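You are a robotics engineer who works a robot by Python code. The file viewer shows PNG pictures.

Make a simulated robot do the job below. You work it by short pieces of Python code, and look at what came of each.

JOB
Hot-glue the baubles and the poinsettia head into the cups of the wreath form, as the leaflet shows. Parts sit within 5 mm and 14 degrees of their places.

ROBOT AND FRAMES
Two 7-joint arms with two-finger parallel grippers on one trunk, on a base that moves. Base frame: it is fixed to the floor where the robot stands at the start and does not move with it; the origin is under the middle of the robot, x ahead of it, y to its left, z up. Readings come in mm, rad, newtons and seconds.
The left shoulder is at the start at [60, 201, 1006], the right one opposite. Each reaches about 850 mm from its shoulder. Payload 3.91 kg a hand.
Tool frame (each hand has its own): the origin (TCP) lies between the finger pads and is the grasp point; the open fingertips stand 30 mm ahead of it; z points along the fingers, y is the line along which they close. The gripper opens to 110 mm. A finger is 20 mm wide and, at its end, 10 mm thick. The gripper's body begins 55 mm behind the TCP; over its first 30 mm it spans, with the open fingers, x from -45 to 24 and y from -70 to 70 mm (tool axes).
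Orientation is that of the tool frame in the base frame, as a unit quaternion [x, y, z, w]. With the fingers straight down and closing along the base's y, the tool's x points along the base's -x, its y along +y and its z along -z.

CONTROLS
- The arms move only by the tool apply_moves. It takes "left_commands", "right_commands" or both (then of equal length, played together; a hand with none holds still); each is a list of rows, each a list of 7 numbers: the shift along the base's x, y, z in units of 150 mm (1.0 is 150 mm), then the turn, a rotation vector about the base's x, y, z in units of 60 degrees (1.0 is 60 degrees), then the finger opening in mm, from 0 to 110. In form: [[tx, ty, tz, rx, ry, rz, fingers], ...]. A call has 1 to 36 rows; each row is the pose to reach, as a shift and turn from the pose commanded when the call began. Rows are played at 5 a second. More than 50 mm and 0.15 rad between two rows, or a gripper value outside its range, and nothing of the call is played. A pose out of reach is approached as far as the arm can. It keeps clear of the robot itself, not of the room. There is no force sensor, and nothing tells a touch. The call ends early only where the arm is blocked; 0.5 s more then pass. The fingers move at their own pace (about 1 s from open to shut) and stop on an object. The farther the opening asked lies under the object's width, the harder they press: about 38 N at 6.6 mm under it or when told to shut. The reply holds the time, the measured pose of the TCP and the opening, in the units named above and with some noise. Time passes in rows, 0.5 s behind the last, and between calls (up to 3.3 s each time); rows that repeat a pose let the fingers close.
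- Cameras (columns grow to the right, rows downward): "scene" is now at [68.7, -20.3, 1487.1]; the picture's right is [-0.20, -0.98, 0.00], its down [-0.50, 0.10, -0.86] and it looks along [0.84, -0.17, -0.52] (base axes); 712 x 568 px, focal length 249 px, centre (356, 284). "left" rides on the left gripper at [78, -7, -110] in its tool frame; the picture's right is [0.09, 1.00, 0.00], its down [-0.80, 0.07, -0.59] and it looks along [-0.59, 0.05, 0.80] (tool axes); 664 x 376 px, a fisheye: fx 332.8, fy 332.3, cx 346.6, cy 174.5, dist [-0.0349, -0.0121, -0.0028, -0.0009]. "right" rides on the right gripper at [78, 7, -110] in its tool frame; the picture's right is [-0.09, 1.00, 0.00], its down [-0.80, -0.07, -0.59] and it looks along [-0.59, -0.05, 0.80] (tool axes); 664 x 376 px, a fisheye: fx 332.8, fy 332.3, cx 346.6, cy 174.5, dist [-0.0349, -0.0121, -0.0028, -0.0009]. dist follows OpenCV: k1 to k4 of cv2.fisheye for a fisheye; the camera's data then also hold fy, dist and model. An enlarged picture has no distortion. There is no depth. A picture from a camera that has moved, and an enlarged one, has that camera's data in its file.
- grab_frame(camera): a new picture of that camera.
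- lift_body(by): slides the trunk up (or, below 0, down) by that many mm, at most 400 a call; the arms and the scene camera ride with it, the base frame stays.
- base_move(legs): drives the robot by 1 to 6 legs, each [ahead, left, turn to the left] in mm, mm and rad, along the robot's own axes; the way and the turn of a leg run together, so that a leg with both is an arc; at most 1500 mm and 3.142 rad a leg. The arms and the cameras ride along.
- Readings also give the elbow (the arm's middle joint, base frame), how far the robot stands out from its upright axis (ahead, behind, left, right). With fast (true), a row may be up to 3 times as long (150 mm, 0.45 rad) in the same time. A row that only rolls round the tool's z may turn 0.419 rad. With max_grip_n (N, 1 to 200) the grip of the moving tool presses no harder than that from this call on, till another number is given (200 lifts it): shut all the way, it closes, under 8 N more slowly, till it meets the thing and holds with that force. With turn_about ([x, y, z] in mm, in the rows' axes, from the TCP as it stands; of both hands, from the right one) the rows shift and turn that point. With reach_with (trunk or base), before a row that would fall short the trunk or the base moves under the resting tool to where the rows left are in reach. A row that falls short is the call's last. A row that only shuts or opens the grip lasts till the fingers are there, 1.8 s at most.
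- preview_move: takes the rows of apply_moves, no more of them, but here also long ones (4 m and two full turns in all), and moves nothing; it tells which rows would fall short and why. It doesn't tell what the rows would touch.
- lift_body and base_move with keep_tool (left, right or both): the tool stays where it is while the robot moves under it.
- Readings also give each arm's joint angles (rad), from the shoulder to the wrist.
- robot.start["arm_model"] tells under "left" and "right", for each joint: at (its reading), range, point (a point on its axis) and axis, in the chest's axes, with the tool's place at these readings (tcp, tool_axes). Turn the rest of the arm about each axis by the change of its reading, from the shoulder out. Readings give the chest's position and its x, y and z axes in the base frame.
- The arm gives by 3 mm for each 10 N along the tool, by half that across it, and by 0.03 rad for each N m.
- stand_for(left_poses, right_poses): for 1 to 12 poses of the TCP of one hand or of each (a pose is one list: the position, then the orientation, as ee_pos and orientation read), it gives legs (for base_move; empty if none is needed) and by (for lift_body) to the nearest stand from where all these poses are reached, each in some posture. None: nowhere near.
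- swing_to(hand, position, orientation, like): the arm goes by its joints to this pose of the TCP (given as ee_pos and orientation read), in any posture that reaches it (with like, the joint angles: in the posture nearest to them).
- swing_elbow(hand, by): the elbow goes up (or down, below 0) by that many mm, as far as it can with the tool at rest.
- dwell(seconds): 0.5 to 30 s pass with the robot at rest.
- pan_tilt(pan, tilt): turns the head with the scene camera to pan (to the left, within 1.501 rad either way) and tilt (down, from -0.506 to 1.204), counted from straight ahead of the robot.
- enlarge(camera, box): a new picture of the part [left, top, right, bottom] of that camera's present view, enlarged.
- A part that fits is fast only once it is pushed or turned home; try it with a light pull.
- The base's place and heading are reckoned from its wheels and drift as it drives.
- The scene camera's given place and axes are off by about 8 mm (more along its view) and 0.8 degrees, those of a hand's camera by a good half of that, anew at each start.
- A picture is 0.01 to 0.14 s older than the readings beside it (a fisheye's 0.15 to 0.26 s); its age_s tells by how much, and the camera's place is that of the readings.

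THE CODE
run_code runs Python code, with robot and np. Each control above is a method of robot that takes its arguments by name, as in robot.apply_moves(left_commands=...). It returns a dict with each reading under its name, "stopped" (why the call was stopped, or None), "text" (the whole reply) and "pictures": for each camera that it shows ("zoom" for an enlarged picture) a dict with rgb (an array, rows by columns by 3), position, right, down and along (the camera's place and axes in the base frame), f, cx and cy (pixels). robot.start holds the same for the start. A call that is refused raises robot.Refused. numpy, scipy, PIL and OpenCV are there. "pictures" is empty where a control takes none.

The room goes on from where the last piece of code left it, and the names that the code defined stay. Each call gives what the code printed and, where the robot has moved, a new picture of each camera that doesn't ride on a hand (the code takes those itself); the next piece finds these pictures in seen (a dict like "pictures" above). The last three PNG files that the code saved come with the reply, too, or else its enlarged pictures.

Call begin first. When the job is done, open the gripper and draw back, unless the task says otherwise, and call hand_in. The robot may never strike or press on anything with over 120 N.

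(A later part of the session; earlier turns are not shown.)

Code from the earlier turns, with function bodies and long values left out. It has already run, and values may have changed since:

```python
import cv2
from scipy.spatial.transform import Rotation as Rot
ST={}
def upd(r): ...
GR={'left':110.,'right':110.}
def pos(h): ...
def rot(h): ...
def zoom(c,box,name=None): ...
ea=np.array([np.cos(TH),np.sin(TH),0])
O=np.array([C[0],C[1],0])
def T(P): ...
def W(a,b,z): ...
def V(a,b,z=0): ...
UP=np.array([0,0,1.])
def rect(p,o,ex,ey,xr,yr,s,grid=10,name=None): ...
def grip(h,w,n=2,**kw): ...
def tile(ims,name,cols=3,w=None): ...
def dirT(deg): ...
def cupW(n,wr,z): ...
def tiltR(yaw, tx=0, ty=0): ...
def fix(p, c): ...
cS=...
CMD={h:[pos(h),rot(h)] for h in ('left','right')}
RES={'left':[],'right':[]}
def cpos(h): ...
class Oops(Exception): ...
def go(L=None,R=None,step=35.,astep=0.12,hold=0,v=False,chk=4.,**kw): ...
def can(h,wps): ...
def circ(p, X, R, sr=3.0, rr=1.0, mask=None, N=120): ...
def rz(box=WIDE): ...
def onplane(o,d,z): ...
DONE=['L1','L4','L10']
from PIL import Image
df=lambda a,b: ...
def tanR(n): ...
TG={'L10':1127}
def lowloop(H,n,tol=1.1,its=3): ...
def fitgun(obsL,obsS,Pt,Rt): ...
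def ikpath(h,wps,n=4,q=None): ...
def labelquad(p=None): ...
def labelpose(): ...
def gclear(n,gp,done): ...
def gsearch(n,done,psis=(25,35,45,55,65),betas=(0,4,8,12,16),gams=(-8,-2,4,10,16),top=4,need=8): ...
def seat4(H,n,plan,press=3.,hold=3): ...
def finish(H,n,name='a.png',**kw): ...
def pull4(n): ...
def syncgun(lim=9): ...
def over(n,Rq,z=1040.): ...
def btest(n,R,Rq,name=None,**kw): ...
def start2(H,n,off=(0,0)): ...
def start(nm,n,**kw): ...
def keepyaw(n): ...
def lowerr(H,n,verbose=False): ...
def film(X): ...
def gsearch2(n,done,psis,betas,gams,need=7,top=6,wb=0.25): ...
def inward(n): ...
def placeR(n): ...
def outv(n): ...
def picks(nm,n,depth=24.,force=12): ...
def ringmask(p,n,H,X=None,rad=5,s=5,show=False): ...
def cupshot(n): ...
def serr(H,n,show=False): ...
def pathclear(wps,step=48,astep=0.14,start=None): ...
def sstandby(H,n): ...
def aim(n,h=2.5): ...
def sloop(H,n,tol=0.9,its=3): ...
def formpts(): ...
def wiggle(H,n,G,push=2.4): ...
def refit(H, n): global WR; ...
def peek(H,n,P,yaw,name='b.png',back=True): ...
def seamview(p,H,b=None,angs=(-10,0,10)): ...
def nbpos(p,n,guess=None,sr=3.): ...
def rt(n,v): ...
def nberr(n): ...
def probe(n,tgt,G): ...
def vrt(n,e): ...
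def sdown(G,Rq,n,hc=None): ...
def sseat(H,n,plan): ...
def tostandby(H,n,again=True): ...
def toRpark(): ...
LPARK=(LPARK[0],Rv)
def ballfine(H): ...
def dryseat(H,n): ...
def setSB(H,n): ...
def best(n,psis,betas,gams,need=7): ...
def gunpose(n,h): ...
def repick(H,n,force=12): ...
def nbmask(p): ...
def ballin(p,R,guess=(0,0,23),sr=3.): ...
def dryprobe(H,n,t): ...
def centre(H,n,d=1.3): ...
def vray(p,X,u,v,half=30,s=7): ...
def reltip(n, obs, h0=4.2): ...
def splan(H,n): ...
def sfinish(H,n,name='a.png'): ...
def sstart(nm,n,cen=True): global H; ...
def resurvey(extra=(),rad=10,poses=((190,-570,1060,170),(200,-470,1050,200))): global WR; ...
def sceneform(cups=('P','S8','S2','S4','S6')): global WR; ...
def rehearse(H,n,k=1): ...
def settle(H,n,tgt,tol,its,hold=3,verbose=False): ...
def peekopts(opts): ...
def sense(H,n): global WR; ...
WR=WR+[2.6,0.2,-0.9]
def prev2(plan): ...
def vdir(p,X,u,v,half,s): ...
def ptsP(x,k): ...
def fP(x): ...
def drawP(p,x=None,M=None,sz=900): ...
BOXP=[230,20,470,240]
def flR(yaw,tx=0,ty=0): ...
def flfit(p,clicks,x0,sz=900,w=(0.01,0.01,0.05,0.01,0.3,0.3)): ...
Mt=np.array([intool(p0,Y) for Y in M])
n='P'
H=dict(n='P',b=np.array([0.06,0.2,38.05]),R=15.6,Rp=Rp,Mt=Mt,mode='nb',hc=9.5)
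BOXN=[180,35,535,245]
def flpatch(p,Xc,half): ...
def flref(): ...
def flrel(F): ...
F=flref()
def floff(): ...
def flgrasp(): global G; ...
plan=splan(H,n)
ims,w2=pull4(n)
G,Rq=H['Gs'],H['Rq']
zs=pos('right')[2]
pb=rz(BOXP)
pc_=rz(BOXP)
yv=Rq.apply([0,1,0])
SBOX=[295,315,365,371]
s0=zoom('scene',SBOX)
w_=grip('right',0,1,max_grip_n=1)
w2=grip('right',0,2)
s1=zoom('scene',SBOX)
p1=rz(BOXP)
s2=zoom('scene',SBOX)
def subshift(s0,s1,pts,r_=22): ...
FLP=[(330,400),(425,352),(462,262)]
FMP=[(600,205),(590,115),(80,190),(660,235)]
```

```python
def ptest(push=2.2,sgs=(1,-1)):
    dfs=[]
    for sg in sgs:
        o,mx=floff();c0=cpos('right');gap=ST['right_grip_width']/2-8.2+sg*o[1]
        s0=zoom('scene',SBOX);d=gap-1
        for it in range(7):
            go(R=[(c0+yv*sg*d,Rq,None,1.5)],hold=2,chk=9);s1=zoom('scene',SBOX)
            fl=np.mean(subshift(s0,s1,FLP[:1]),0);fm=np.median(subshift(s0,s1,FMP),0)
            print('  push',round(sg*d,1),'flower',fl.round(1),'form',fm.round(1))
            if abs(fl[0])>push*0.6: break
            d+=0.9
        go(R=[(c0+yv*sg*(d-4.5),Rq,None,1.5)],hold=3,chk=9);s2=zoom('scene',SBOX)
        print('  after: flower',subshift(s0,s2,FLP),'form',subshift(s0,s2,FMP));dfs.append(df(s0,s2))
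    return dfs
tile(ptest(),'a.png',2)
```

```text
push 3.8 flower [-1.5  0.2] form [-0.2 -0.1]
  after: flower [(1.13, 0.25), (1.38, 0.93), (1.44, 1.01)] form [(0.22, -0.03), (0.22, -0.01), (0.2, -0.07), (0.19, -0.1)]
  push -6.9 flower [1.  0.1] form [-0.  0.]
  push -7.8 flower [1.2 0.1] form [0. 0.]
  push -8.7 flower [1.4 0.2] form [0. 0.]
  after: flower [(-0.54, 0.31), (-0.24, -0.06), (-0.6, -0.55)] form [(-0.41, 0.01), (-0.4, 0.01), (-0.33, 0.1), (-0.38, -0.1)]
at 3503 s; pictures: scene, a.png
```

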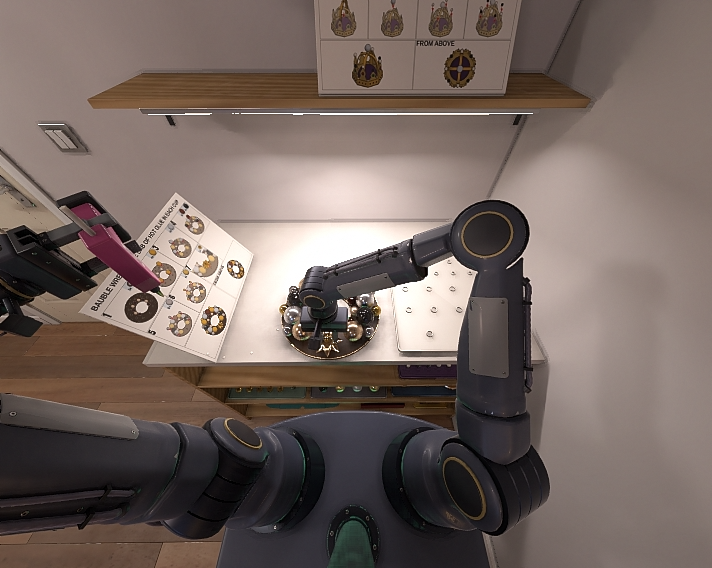

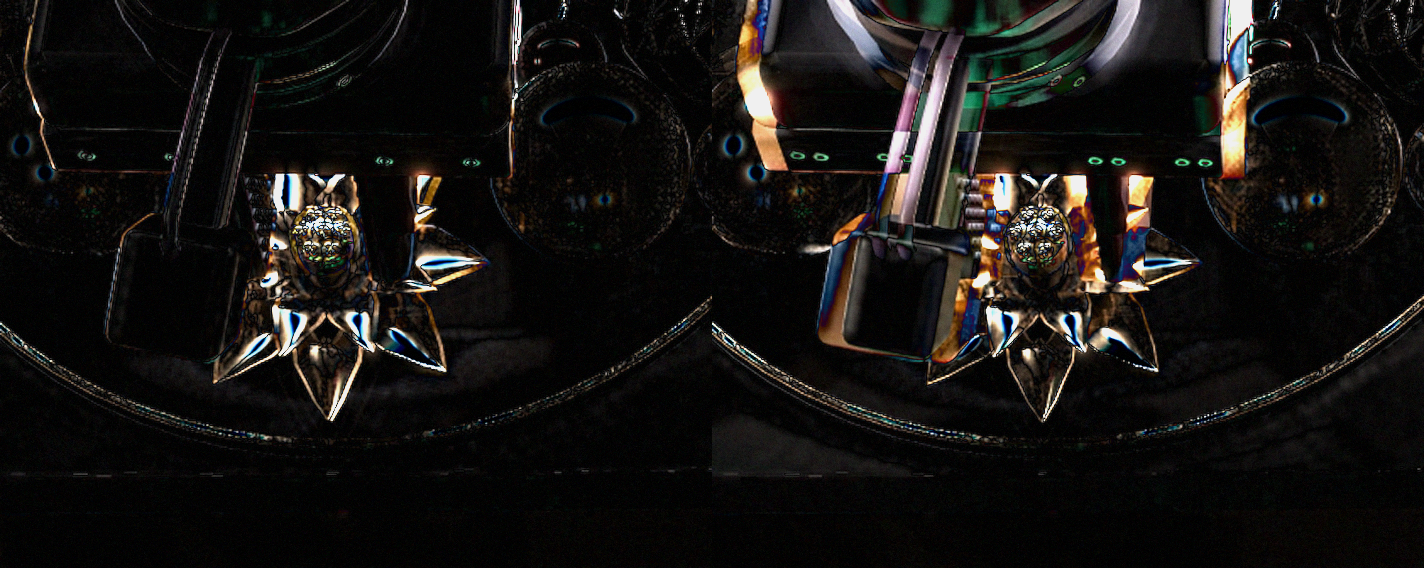

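```python
go(R=[(G,Rq,None,1.5)],hold=3,chk=9)
p0,Gc=flgrasp();DONE.remove('P');Rq0=Rq
SBt=np.array([0.06,0.2,62.1]);Rq1=Rot.from_rotvec(ea*np.radians(3))*Rq0
def flpose(p):
    # boss top and near petal tip against the form, by templates
    Y=nbpos(p,'P',guess=p['P']*[1,1,0]+H['rel'],sr=5).mean(0)-H['rel'].mean(0)*[1,1,0];out=[]
    for X_,tp,h in ((p['P']+p['R'].apply(Mt[16]),F['pc'],7),(p['P']+p['R'].apply(Mt[np.argmax(Mt[:8,0])])+ea*5,F['pt'],10)):
        m=cv2.matchTemplate(flpatch(p,X_,h+5),tp,cv2.TM_CCOEFF_NORMED);_,mx,_,(i,j)=cv2.minMaxLoc(m);out.append(T(O+X_+V(-(j-40)/8,-(i-40)/8,0)-Y)[:2])
    return np.round(np.r_[out[0],out[1]],2)
def dryin(Rk,dzs=(6,4,2,0,-1.5,-3)):
    H['Rq']=Rk;G=H['Gs'];go(R=[(G+UP*9.5,Rk,None,5)],hold=3,chk=9);settle(H,n,H['tgt'],0.45,4,hold=4);G=H['Gs']
    for dz in dzs:
        go(R=[(G+UP*dz,Rk,None,2)],hold=2,chk=9);lag=RES['right'][-1][2]
        print(dz,'lag',round(lag,1),'z',round(pos('right')[2],1),sense(H,n).round(1))
        if dz==-1.5: H['lag0']=lag
        if lag>2.6 and dz>0: go(R=[(G+UP*9.5,Rk,None,3)],hold=3);return False
    return True
H['Gs']=Gc+Rq0.apply(SBt)-Rq1.apply(SBt)+UP*0.35
ok=dryin(Rq1);G=H['Gs']
if ok:
    go(R=[(G,Rq1)],hold=1,chk=9);pa=rz(BOXN);qa=rz(BOXP);grip('right',26,2);upd(robot.dwell(seconds=1));pb=rz(BOXN);qb=rz(BOXP)
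    print('held',flpose(pa),'released',flpose(pb))
    tile([drawP(q,M=q['P']+q['R'].apply(Mt),sz=800) for q in (qa,qb)],'a.png',2)
```

```text
boss offset [-0.5    4.375] 0.95 929.3
  boss offset [-0.25  0.75] 0.96 926.8
  boss offset [-0.25 -0.25] 0.94 928.7
  closed 16.1
  lag [-1.   0.9 -1.1]
6 lag -0.2 z 934.0 [-1.8  0.7]
4 lag -1.7 z 930.5 [-0.8  0. ]
2 lag 0.4 z 930.6 [-1.   0.2]
     neighbours disagree [[-1.2, -0.6], [-2.5, 1.6]]
0 lag 0.1 z 928.3 [-1.8  0.5]
     neighbours disagree [[-1.6, -1.0], [-2.5, 1.1]]
-1.5 lag 1.5 z 928.2 [-2.   0.1]
     neighbours disagree [[-2.1, -1.4], [-3.3, 2.1]]
-3 lag 3.0 z 928.2 [-2.7  0.4]
held [  0.5   -1.98 -37.99  -3.74] released [  0.46  -2.2  -38.03  -3.83]
at 3519 s; pictures: scene, a.png
```

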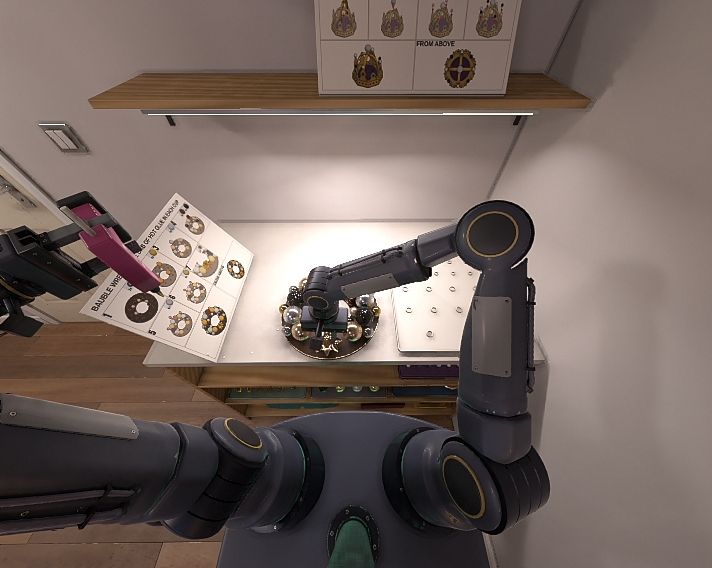

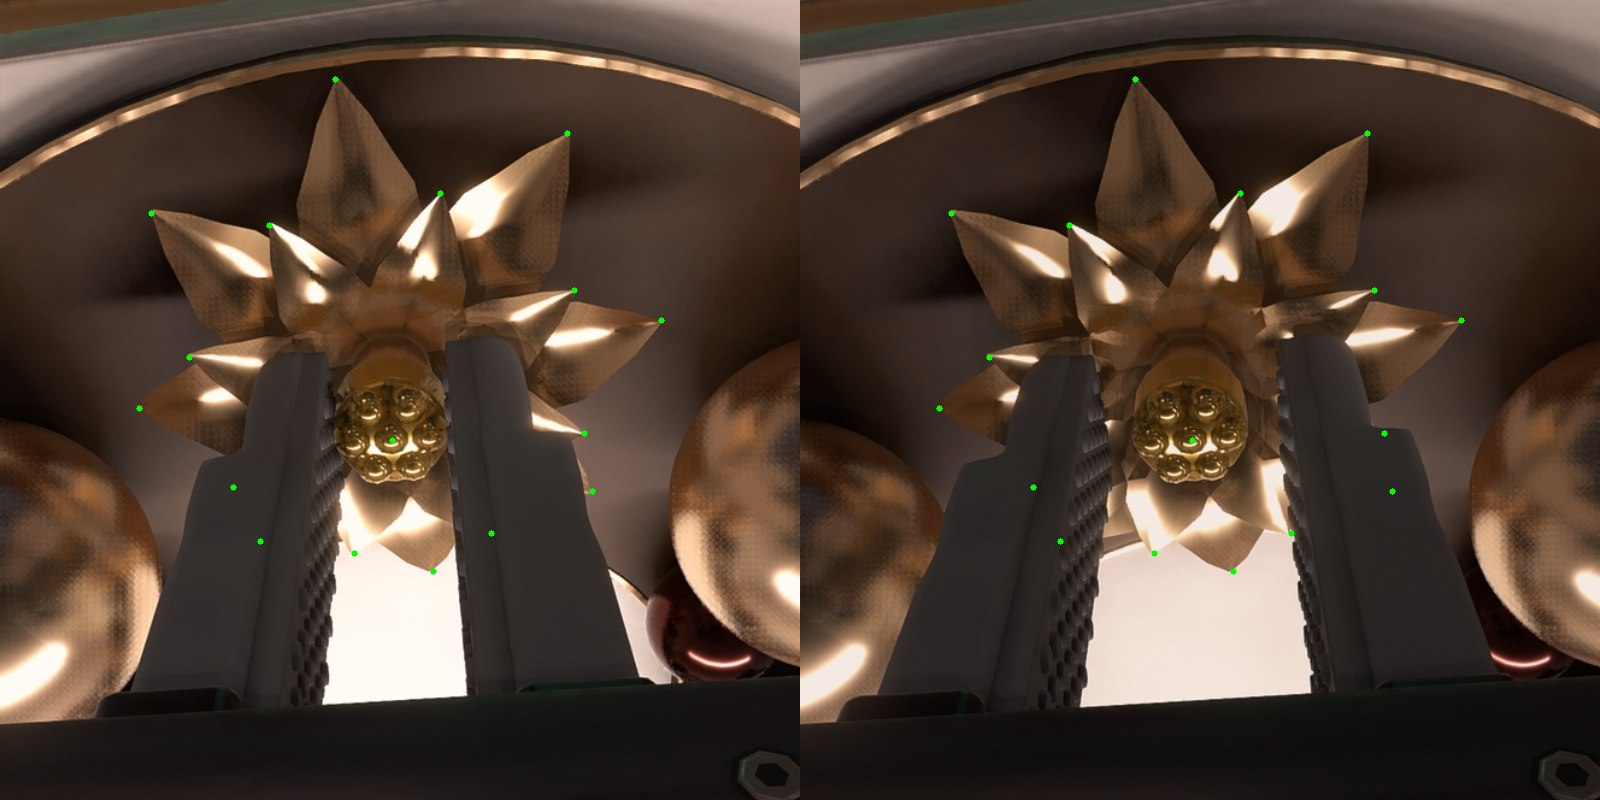

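```python
Rq=H['Rq']=Rq0
go(R=[(G+UP*15,Rq1,None,5),(G+UP*70,Rq0,None,30),(H['SB'],Rq0,0)],hold=2,chk=9);go(L=[LPARK],step=40,astep=0.1,chk=9)
sA=zoom('scene',SBOX)
Pc=G+Rq1.apply(SBt);Pc[2]=0;print(T(Pc))
def tippose(ang,r_,z_=911.):
    # closed fingers beside the petal that points along ang; the camera looks in over the flower
    u=dirT(ang);return Pc+u*(r_+10)+UP*z_,tiltR(ang)
for ang in (139,229):
    P_,R_=tippose(ang,50);print(ang,T(P_),can('right',[(P_+UP*70,R_),(P_,R_)]))
P_,R_=tippose(229,52)
go(R=[(P_+UP*70,R_),(P_+UP*20,R_,None,25),(P_,R_,None,7)],hold=3,chk=9)
p=rz(BOXP);tile([cv2.resize(p['rgb'],(800,800)),cv2.resize(sA['rgb'],(1003,800))],'a.png',2)
```

```text
[  56.7744789  -504.73276543    0.        ]
139 [  11.49190409 -465.36922369  911.        ] True
229 [  17.41093716 -550.01534024  911.        ] True
at 3525 s; pictures: scene
```

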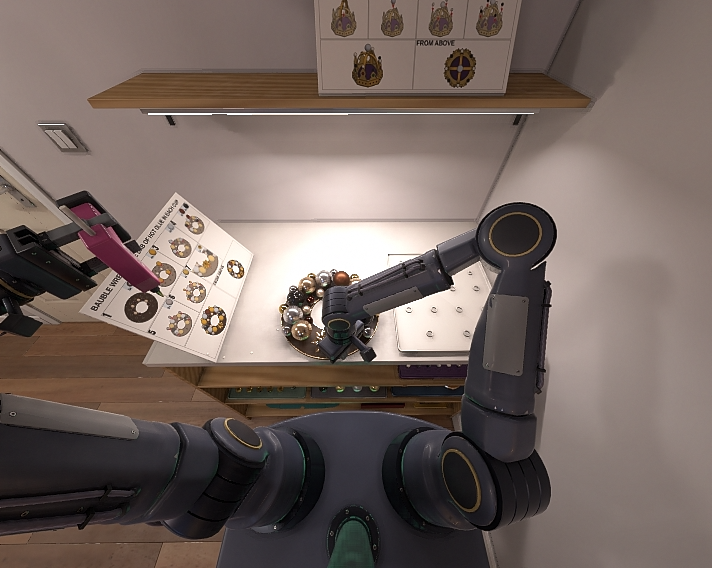

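```python
Image.fromarray(np.hstack([cv2.resize(p['rgb'],(800,800)),cv2.resize(sA['rgb'],(1003,800))])).save('a.png');print(ST['right_grip_width'],T(pos('right')))
```

```text
0.2 [  15.61614356 -553.67715662  911.7       ]
at 3525 s; pictures: a.png
```

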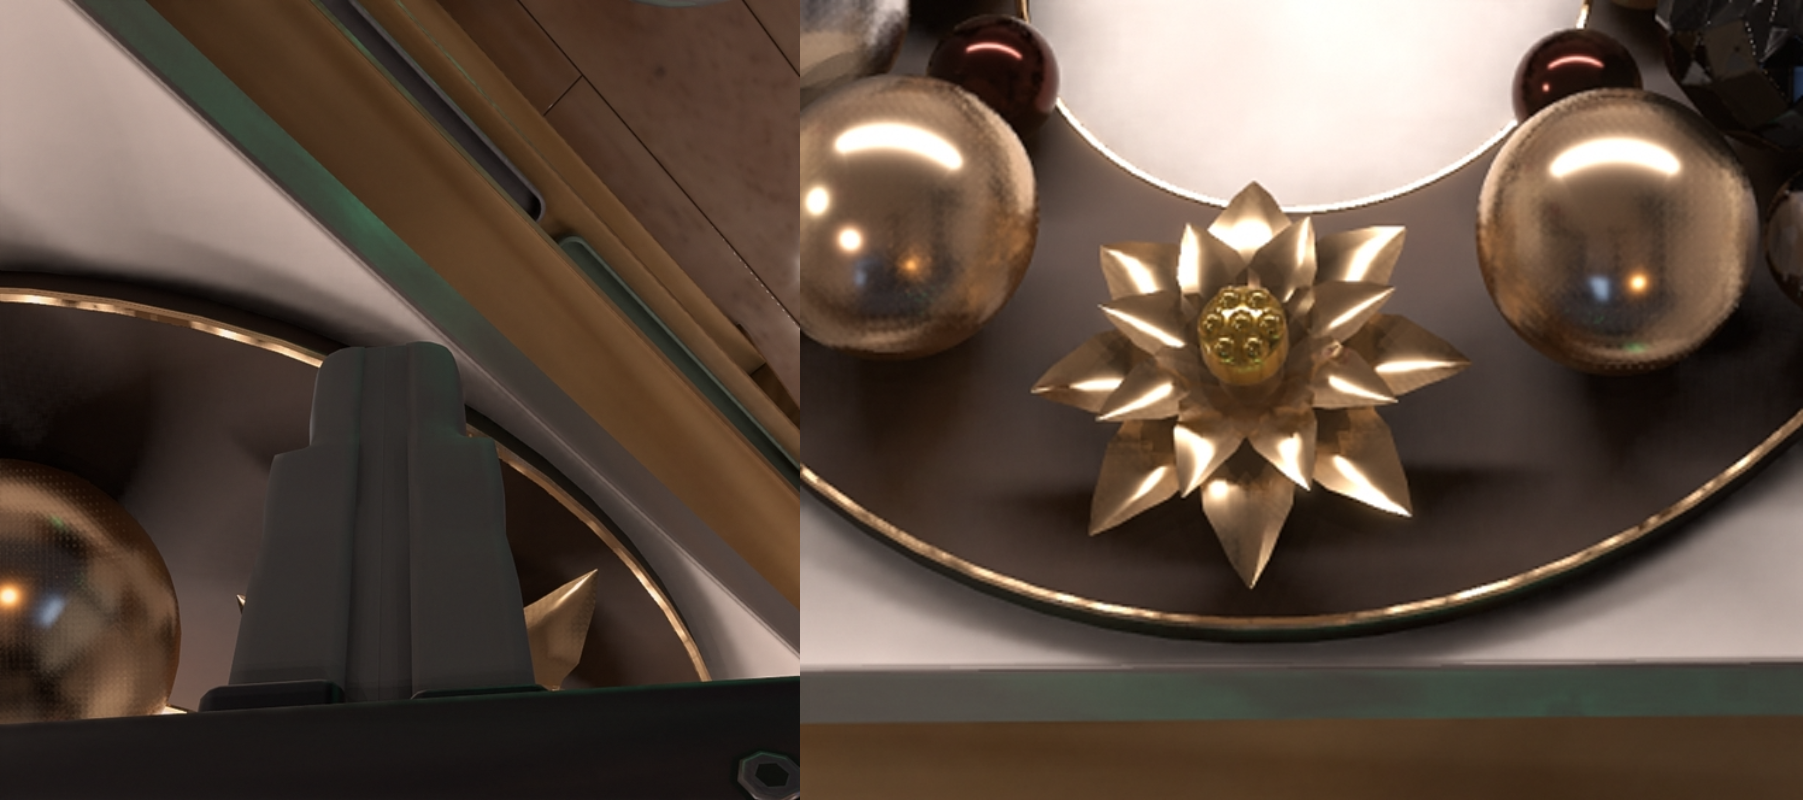

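```python
FLP2=[(321,400),(422,352),(462,262),(185,275),(322,145)];FMP2=[(590,205),(590,115),(80,190),(135,60),(555,60)]
def tippush(ang,ball,tang,rs,stop=1.6):
    Xt=Pc+dirT(tang)*39+UP*886.;ref=None;out=[]
    for r_ in rs:
        P_,R_=tippose(ang,r_);go(R=[(P_,R_,None,2.5)],hold=2,chk=9);p=rz([200,60,500,250])
        d,R2,s_,D=circ(p,cupW(ball,WR,902.),27.3,sr=6,rr=0.5);Y=onplane(p['position'],d,902.)
        if ref is None: ref=(flpatch(p,Xt,6),Y)
        m=cv2.matchTemplate(flpatch(p,Xt,12),ref[0],cv2.TM_CCOEFF_NORMED);_,mx,_,(i,j)=cv2.minMaxLoc(m)
        dt=V(-(j-48)/8,-(i-48)/8,0);dY=Y-ref[1];u=-dirT(ang)
        print('  r',r_,'hand r',round(float((pos('right')-Pc)[:2]@dirT(ang)[:2]-10),1),'tip',round(float(dt@u),1),'form',round(float(dY@u),1),round(mx,2))
        if dt@u>stop: break
    P_,R_=tippose(ang,52);go(R=[(P_,R_,None,4),(P_+UP*25,R_,None,10),(P_+UP*80,R_,None,30)],chk=9)
    return p
p=tippush(229,'L10',184,[50,47,45.5,44.3,43.1,41.9,40.7,39.5,38.3])
go(R=[(H['SB'],Rq0)],hold=2,chk=9);sB=zoom('scene',SBOX)
print('flower',subshift(sA,sB,FLP2),'form',subshift(sA,sB,FMP2))
Image.fromarray(np.hstack([cv2.resize(p['rgb'],(568,568)),df(sA,sB)])).save('a.png')
```

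```text
r 50 hand r 51.0 tip 0.0 form 0.0 1.0
  r 47 hand r 48.3 tip 0.2 form -0.3 0.99
  r 45.5 hand r 45.3 tip 0.6 form 1.0 0.99
  r 44.3 hand r 45.1 tip 0.1 form -0.0 0.99
  r 43.1 hand r 44.0 tip 1.1 form 0.4 0.99
  r 41.9 hand r 43.5 tip 1.8 form 1.2 0.99
flower [(-1.24, -0.11), (-1.23, -0.01), (-1.36, -0.13), (-1.27, 0.39), (-1.74, 0.21)] form [(-0.58, 0.3), (-0.81, 0.34), (-0.21, -0.04), (-0.28, 0.02), (-0.36, 0.34)]
at 3534 s; pictures: scene, a.png
```

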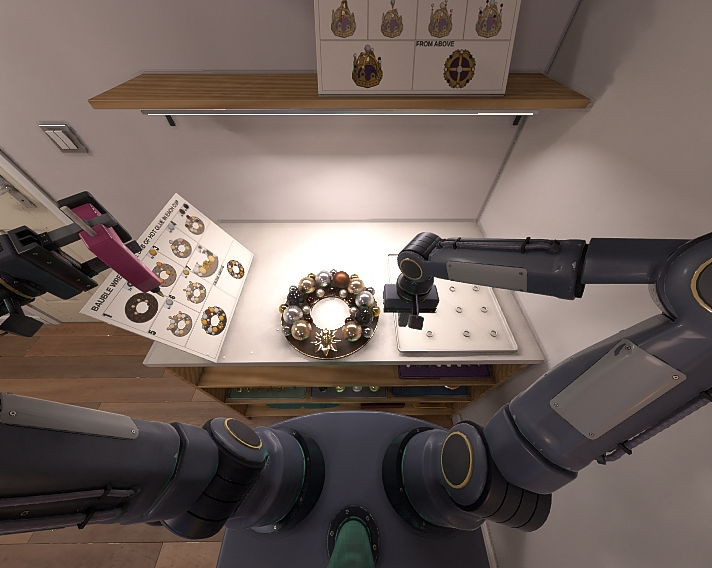

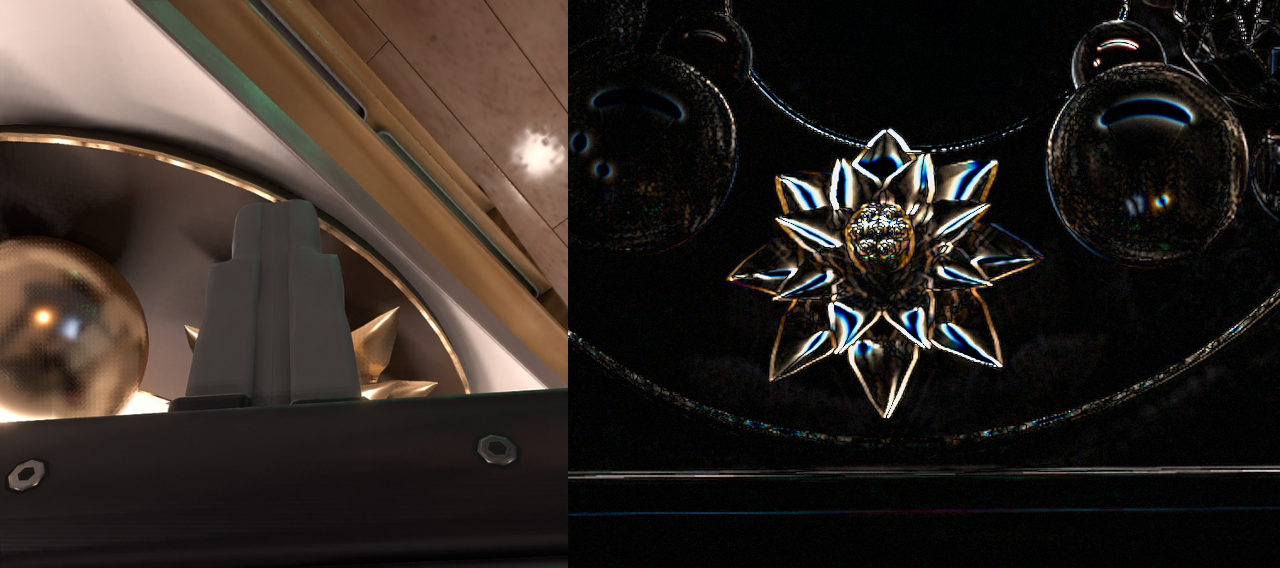

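```python
G0=Pc-Rq0.apply(SBt);G0[2]=927.95;G0=G0+V(0.3,1.0,0)
go(R=[(G0+UP*85,Rq0,26),(G0+UP*25,Rq0,None,30),(G0+UP*8,Rq0,None,9),(G0,Rq0,None,4)],hold=4,chk=9)
p0,Gc=flgrasp();p1=rz(BOXP)
tile([drawP(q,M=q['P']+q['R'].apply(Mt),sz=900) for q in (p0,p1)],'a.png',2)
```

```text
boss offset [0.  1.5] 0.96 927.9
  boss offset [0.    0.625] 0.95 928.9
  boss offset [0.125 0.   ] 0.95 927.5
  closed 16.0
  lag [-1.1 -0.2 -1.1]
at 3543 s; pictures: scene, a.png
```

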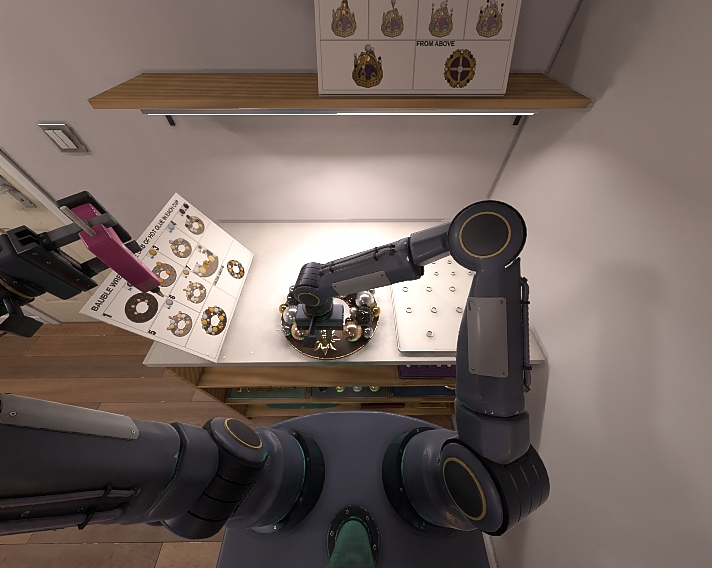

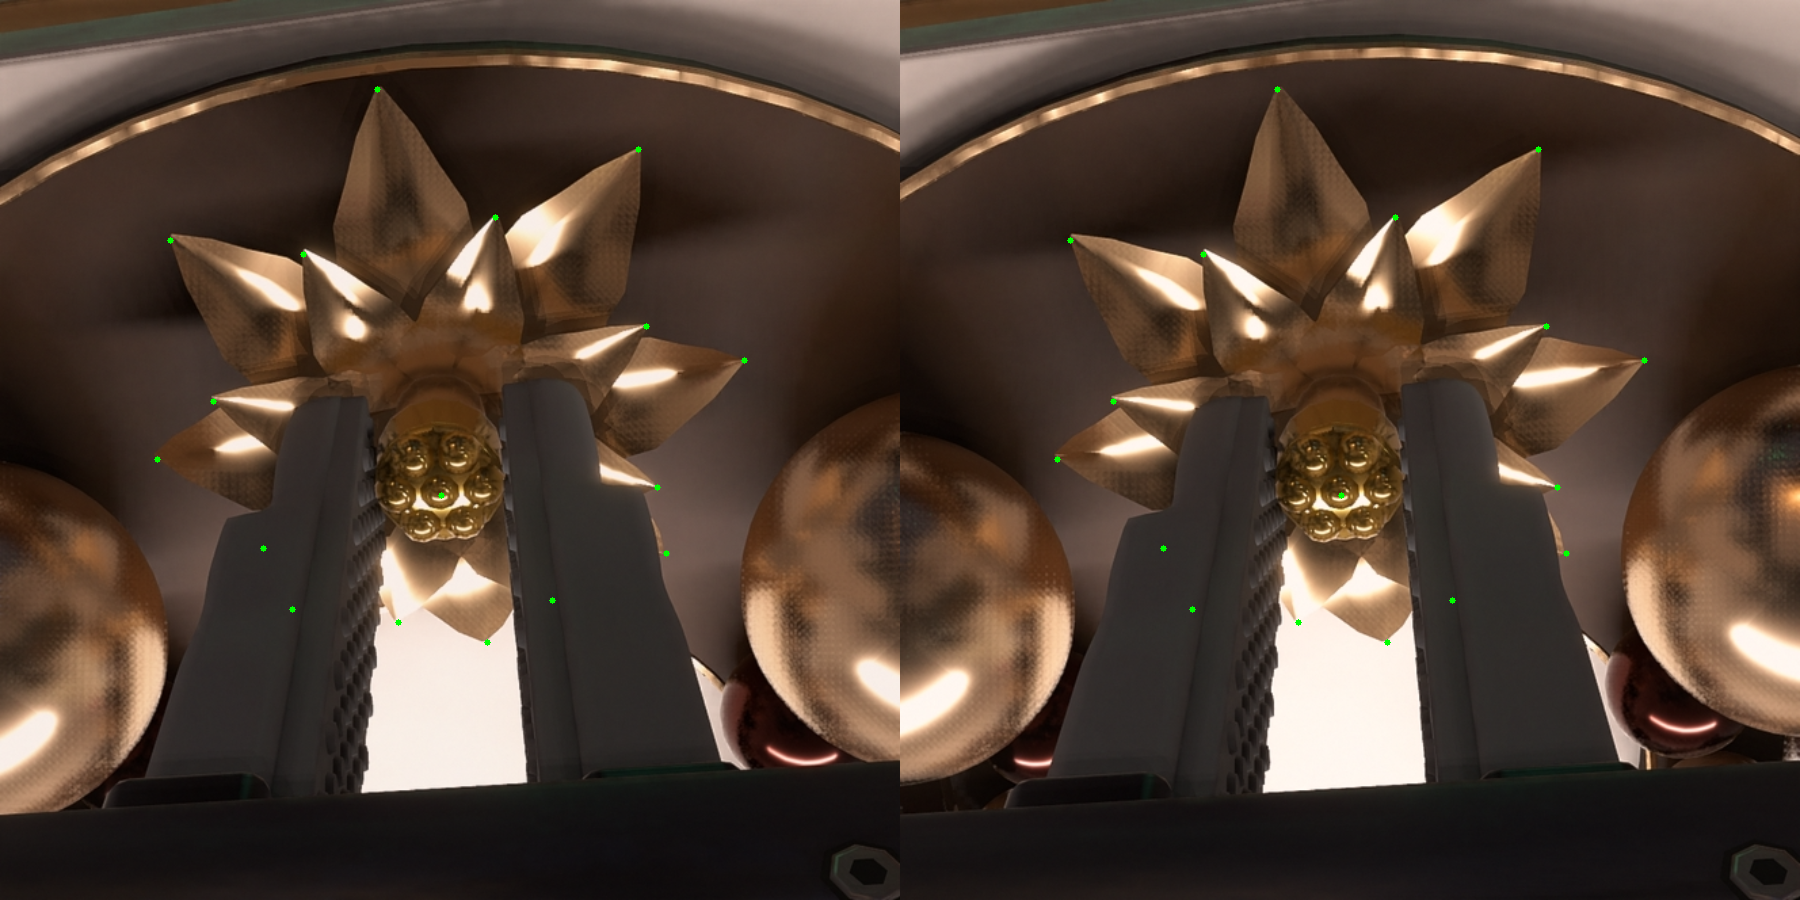

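```python
H['Gs']=Gc.copy();print(dryin(Rq0,(6,4,2,0,-1.5)))
G=H['Gs'];go(R=[(G+UP*9.5,Rq0,None,3)],hold=3);settle(H,n,H['tgt'],0.5,2,hold=4)
tostandby(H,n)
d_=sceneform(('P',))['P']-[2.1,-0.5];WR=WR+[d_[0],d_[1],0]
ps=aim(n,3.2)
```

```text
6 lag 0.6 z 934.6 [0.4 0.6]
4 lag 2.3 z 934.3 [0.2 0.6]
     neighbours disagree [[0.5, 0.2], [-1.3, 1.3]]
2 lag -0.6 z 929.4 [-0.4  0.8]
0 lag 0.0 z 928.0 [-0.6  0.6]
-1.5 lag 1.5 z 928.0 [-1.1  0.5]
True
  repeat approach [0.1 0.8]
  scene sees {'P': array([3.4, 0.9])}
  gun tip [ 64.5 112.1   4.7] ang 13.8 h [14.91 14.55] grip 57.1
  gun clearance (np.float64(12.1), np.float64(93.8)) (np.float64(24.3), np.float64(60.5)) (np.float64(22.9), np.float64(54.1))
  gun tip [ 63.6 112.5   4.9] ang 13.5 h [14.88 14.57] grip 57.4
at 3566 s; pictures: scene, b.png
```

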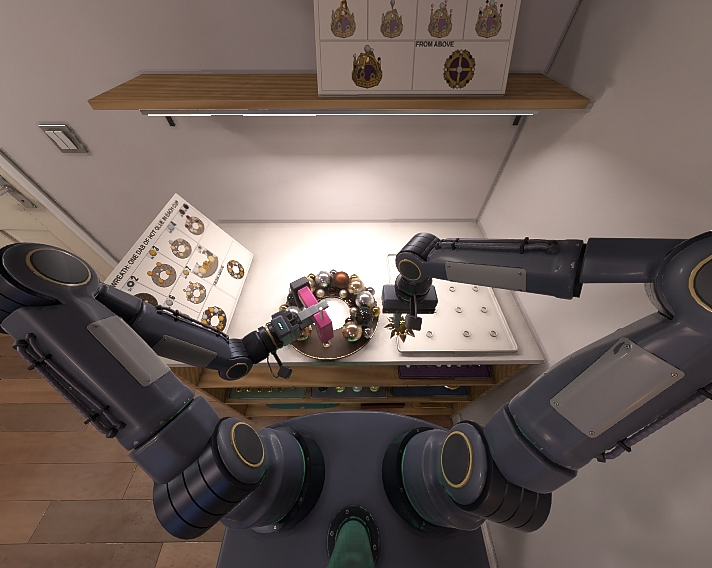

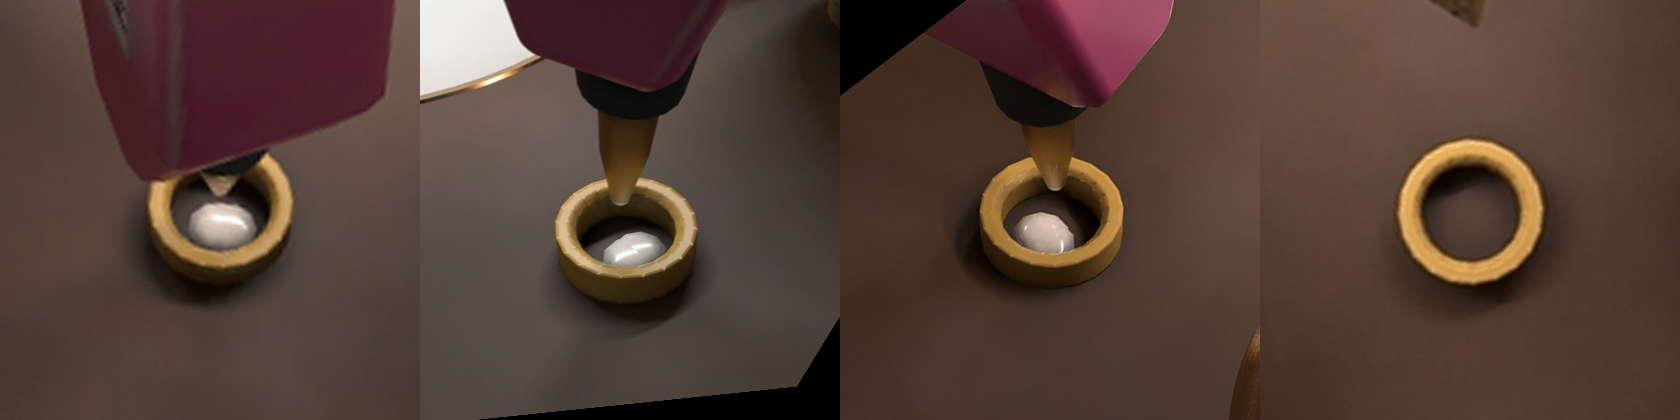

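```python
l=reltip(n,[(ps[0],(222,192),(220,208)),(ps[1],(200,202),(206,228)),(ps[2],(215,188),(212,212))])
assert np.linalg.norm(l[:2])<3
H['Gs']=H['Gs']+vrt(n,np.array([-0.45,0.5])-H['tgt']);H['tgt']=np.array([-0.45,0.5])
def pseat(H,n,plan,holdrows=14,f=2.5):
    Rq=H['Rq'];go(L=plan[0],R=plan[1],step=48,astep=0.14,hold=1,chk=12)
    settle(H,n,H['tgt'],0.9,2,hold=2,verbose=True);G=H['Gs']
    go(R=[(G-UP*1.8,Rq,None,2.9)],chk=12);lag=RES['right'][-1][2];print('  seat t',ST['time_s'],'lag',round(lag,1),'z',pos('right')[2])
    if lag>4.6: raise Oops('blocked')
    rows=[[0,0,0,0,0,0,0.]]*holdrows+[[0,0,0,0,0,0,22.]]*4+[[0,0,2/150,0,0,0,22.]]*2
    upd(robot.apply_moves(right_commands=rows,max_grip_n=f));CMD['right'][0]=CMD['right'][0]+UP*2;GR['right']=22.
    print('  released t',ST['time_s'],ST['right_grip_width'],pos('right')[2])
plan=splan(H,n);assert prev2(plan)
ims,w2=pull4(n)
pseat(H,n,plan);DONE.append(n);G=H['Gs']
pb=rz(BOXP);upd(robot.dwell(seconds=30));upd(robot.dwell(seconds=30));pc_=rz(BOXP);print(floff())
tile([cv2.resize(i,(600,600)) for i in ims[:2]]+[drawP(q,M=q['P']+q['R'].apply(Mt),sz=600) for q in (pb,pc_)],'a.png',2)
```

```text
tip [0.6 0.2 4.6] at rim [1.  0.5] lands [1.6 0.9] res 0.4
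  rows 12 delay 3
every row is in reach
  pull: t0 3565.5 squeezed 53.5 asked 56.7 got 58.0 snug 56.9 t 3567.9
   low t 3571.5 [-1.2 -0.9]
   again [-1.2 -0.9]
   low t 3572.2 [-0.   0.2]
  seat t 3573.3 lag 1.9 z 928.1
  released t 3578.5 25.3 928.3
(array([-0.125, -1.125]), 0.9541690349578857)
at 3638 s; pictures: scene, a.png
```

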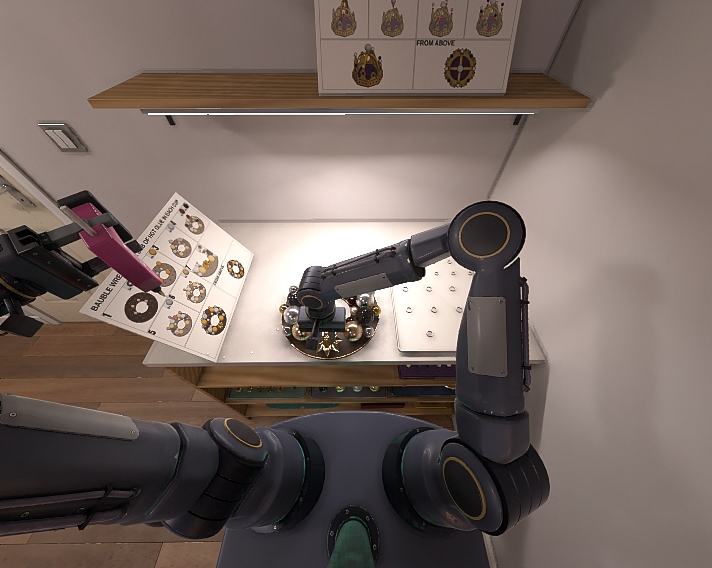

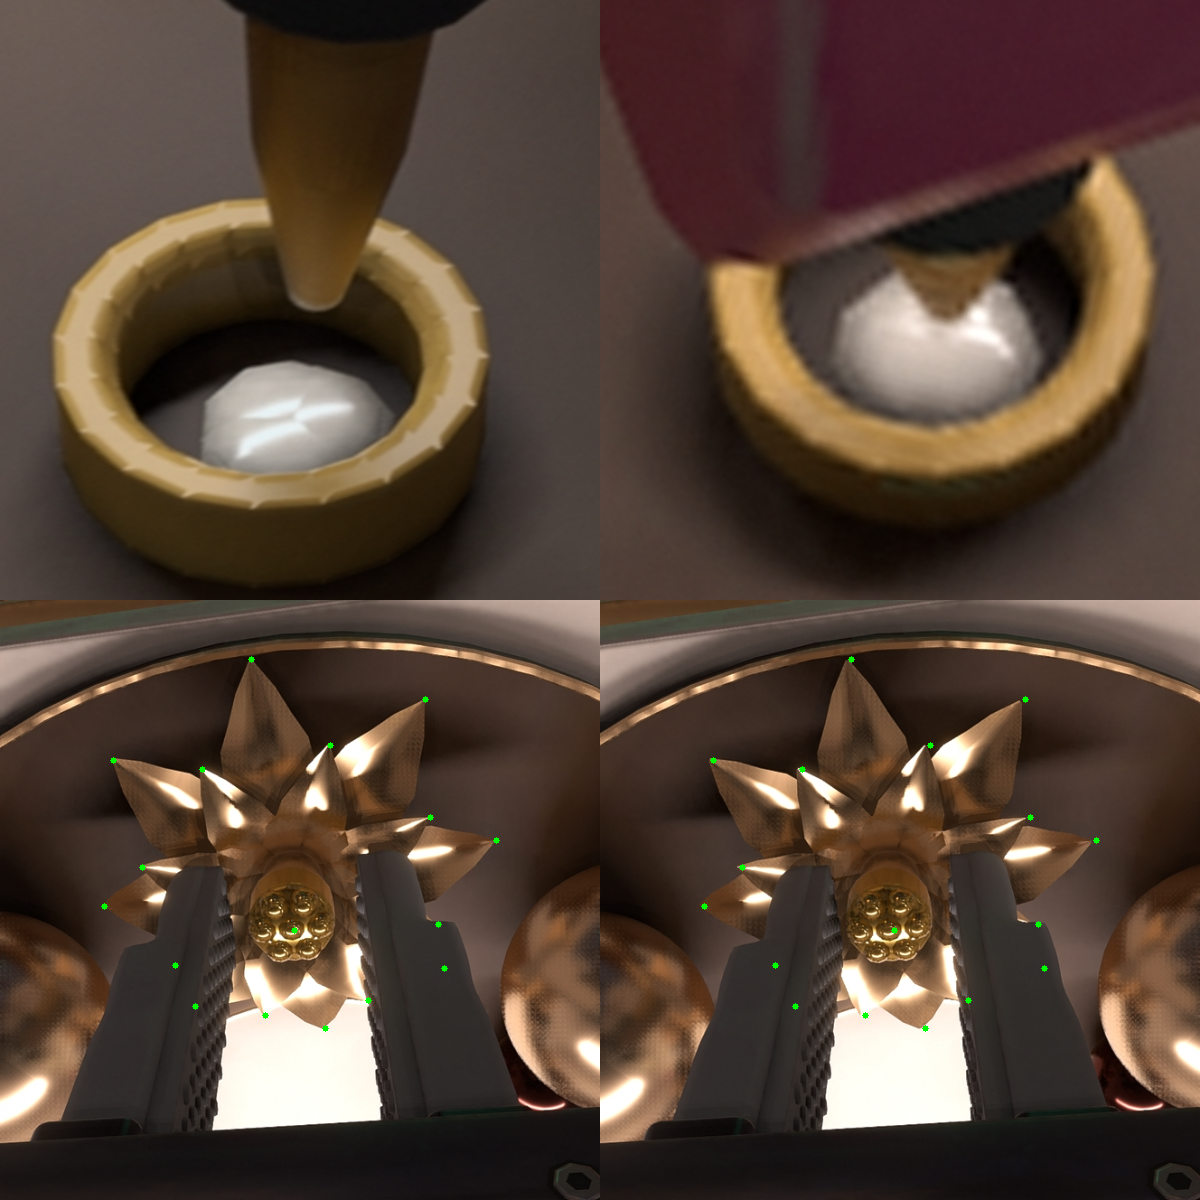

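```python
o,_=floff();Pc=pos('right')+rot('right').apply(SBt)+V(o[0],o[1],0);Pc[2]=0;print(T(Pc))
c_=cpos('right')
go(R=[(c_+UP*3,Rq0,28,3),(c_+UP*18,Rq0,None,5),(c_+UP*70,Rq0,None,30),(H['SB'],Rq0,None)],hold=1,chk=9);grip('right',0,1,max_grip_n=10);go(L=[LPARK],step=40,astep=0.1,chk=9)
def t12(ang,ball,tang):
    sA=zoom('scene',SBOX);P_,R_=tippose(ang,52)
    go(R=[(P_+UP*80,R_),(P_+UP*20,R_,None,25),(P_,R_,None,7)],hold=3,chk=9)
    p=tippush(ang,ball,tang,[50,47.5,46,45,44,43,42,41,40],stop=1.5)
    go(R=[(H['SB'],Rq0)],hold=2,chk=9);sB=zoom('scene',SBOX)
    print('flower',subshift(sA,sB,FLP2),'form',subshift(sA,sB,FMP2));return df(sA,sB)
d1=t12(229,'L10',184)
Image.fromarray(d1).save('a.png')
```

```text
[  54.63231033 -507.15272187    0.        ]
  r 50 hand r 52.4 tip 0.0 form 0.0 1.0
  r 47.5 hand r 49.8 tip -1.0 form -1.0 1.0
  r 46 hand r 46.5 tip -0.1 form 0.2 0.99
  r 45 hand r 47.5 tip -0.3 form -0.1 0.99
  r 44 hand r 44.9 tip 0.2 form 0.6 0.99
  r 43 hand r 45.5 tip -0.8 form -0.2 0.99
  r 42 hand r 44.9 tip -0.1 form 0.6 0.99
  r 41 hand r 42.8 tip 0.0 form 0.0 0.99
  r 40 hand r 42.0 tip 1.2 form 0.5 0.98
flower [(-1.21, -0.72), (-1.04, -0.65), (-0.6, -0.53), (-0.49, -1.07), (-0.49, -0.69)] form [(-0.02, -0.3), (0.04, -0.32), (-0.13, -0.25), (-0.08, -0.23), (-0.04, -0.31)]
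at 3659 s; pictures: scene, a.png
```

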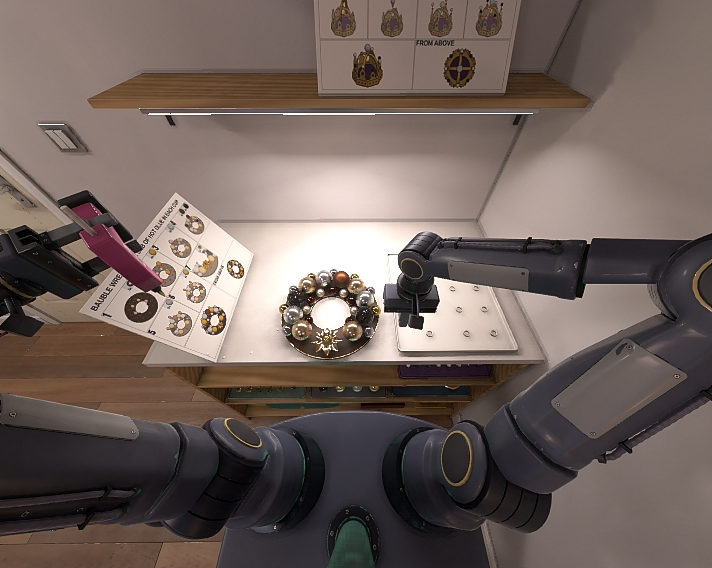

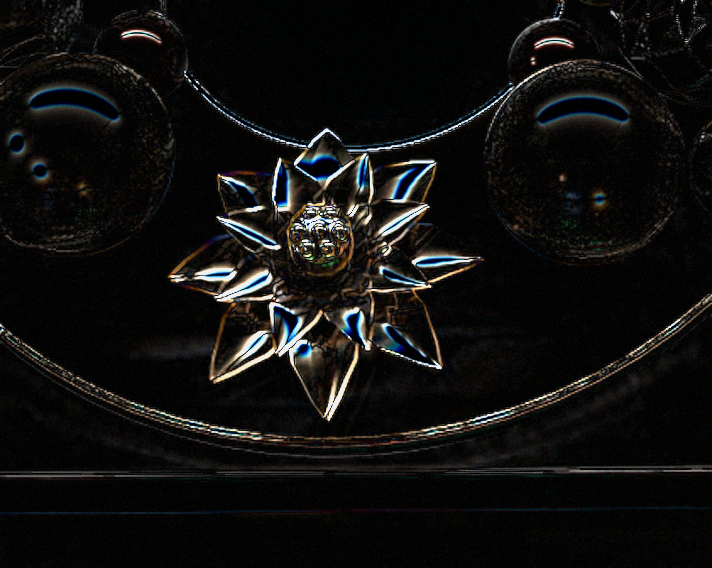

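```python
up_=V(0,147,262)/np.hypot(147,262);o_=W(205,-207,860)
ims=[]
for box in ([150,185,260,290],[130,255,250,365],[75,240,180,340]):
    z=fix(zoom('scene',box),cS);ims.append(rect(z,o_+up_*150,ea,up_,(-215,215),(-155,160),4,grid=0))
im=ims[0].copy()
for i in ims[1:]:
    m=im.sum(2)==0;im[m]=i[m]
Image.fromarray(im).save('a.png')
z=zoom('scene',[205,315,305,375]);Image.fromarray(z['rgb']).save('b.png')
```

```text
at 3659 s; pictures: a.png, b.png
```

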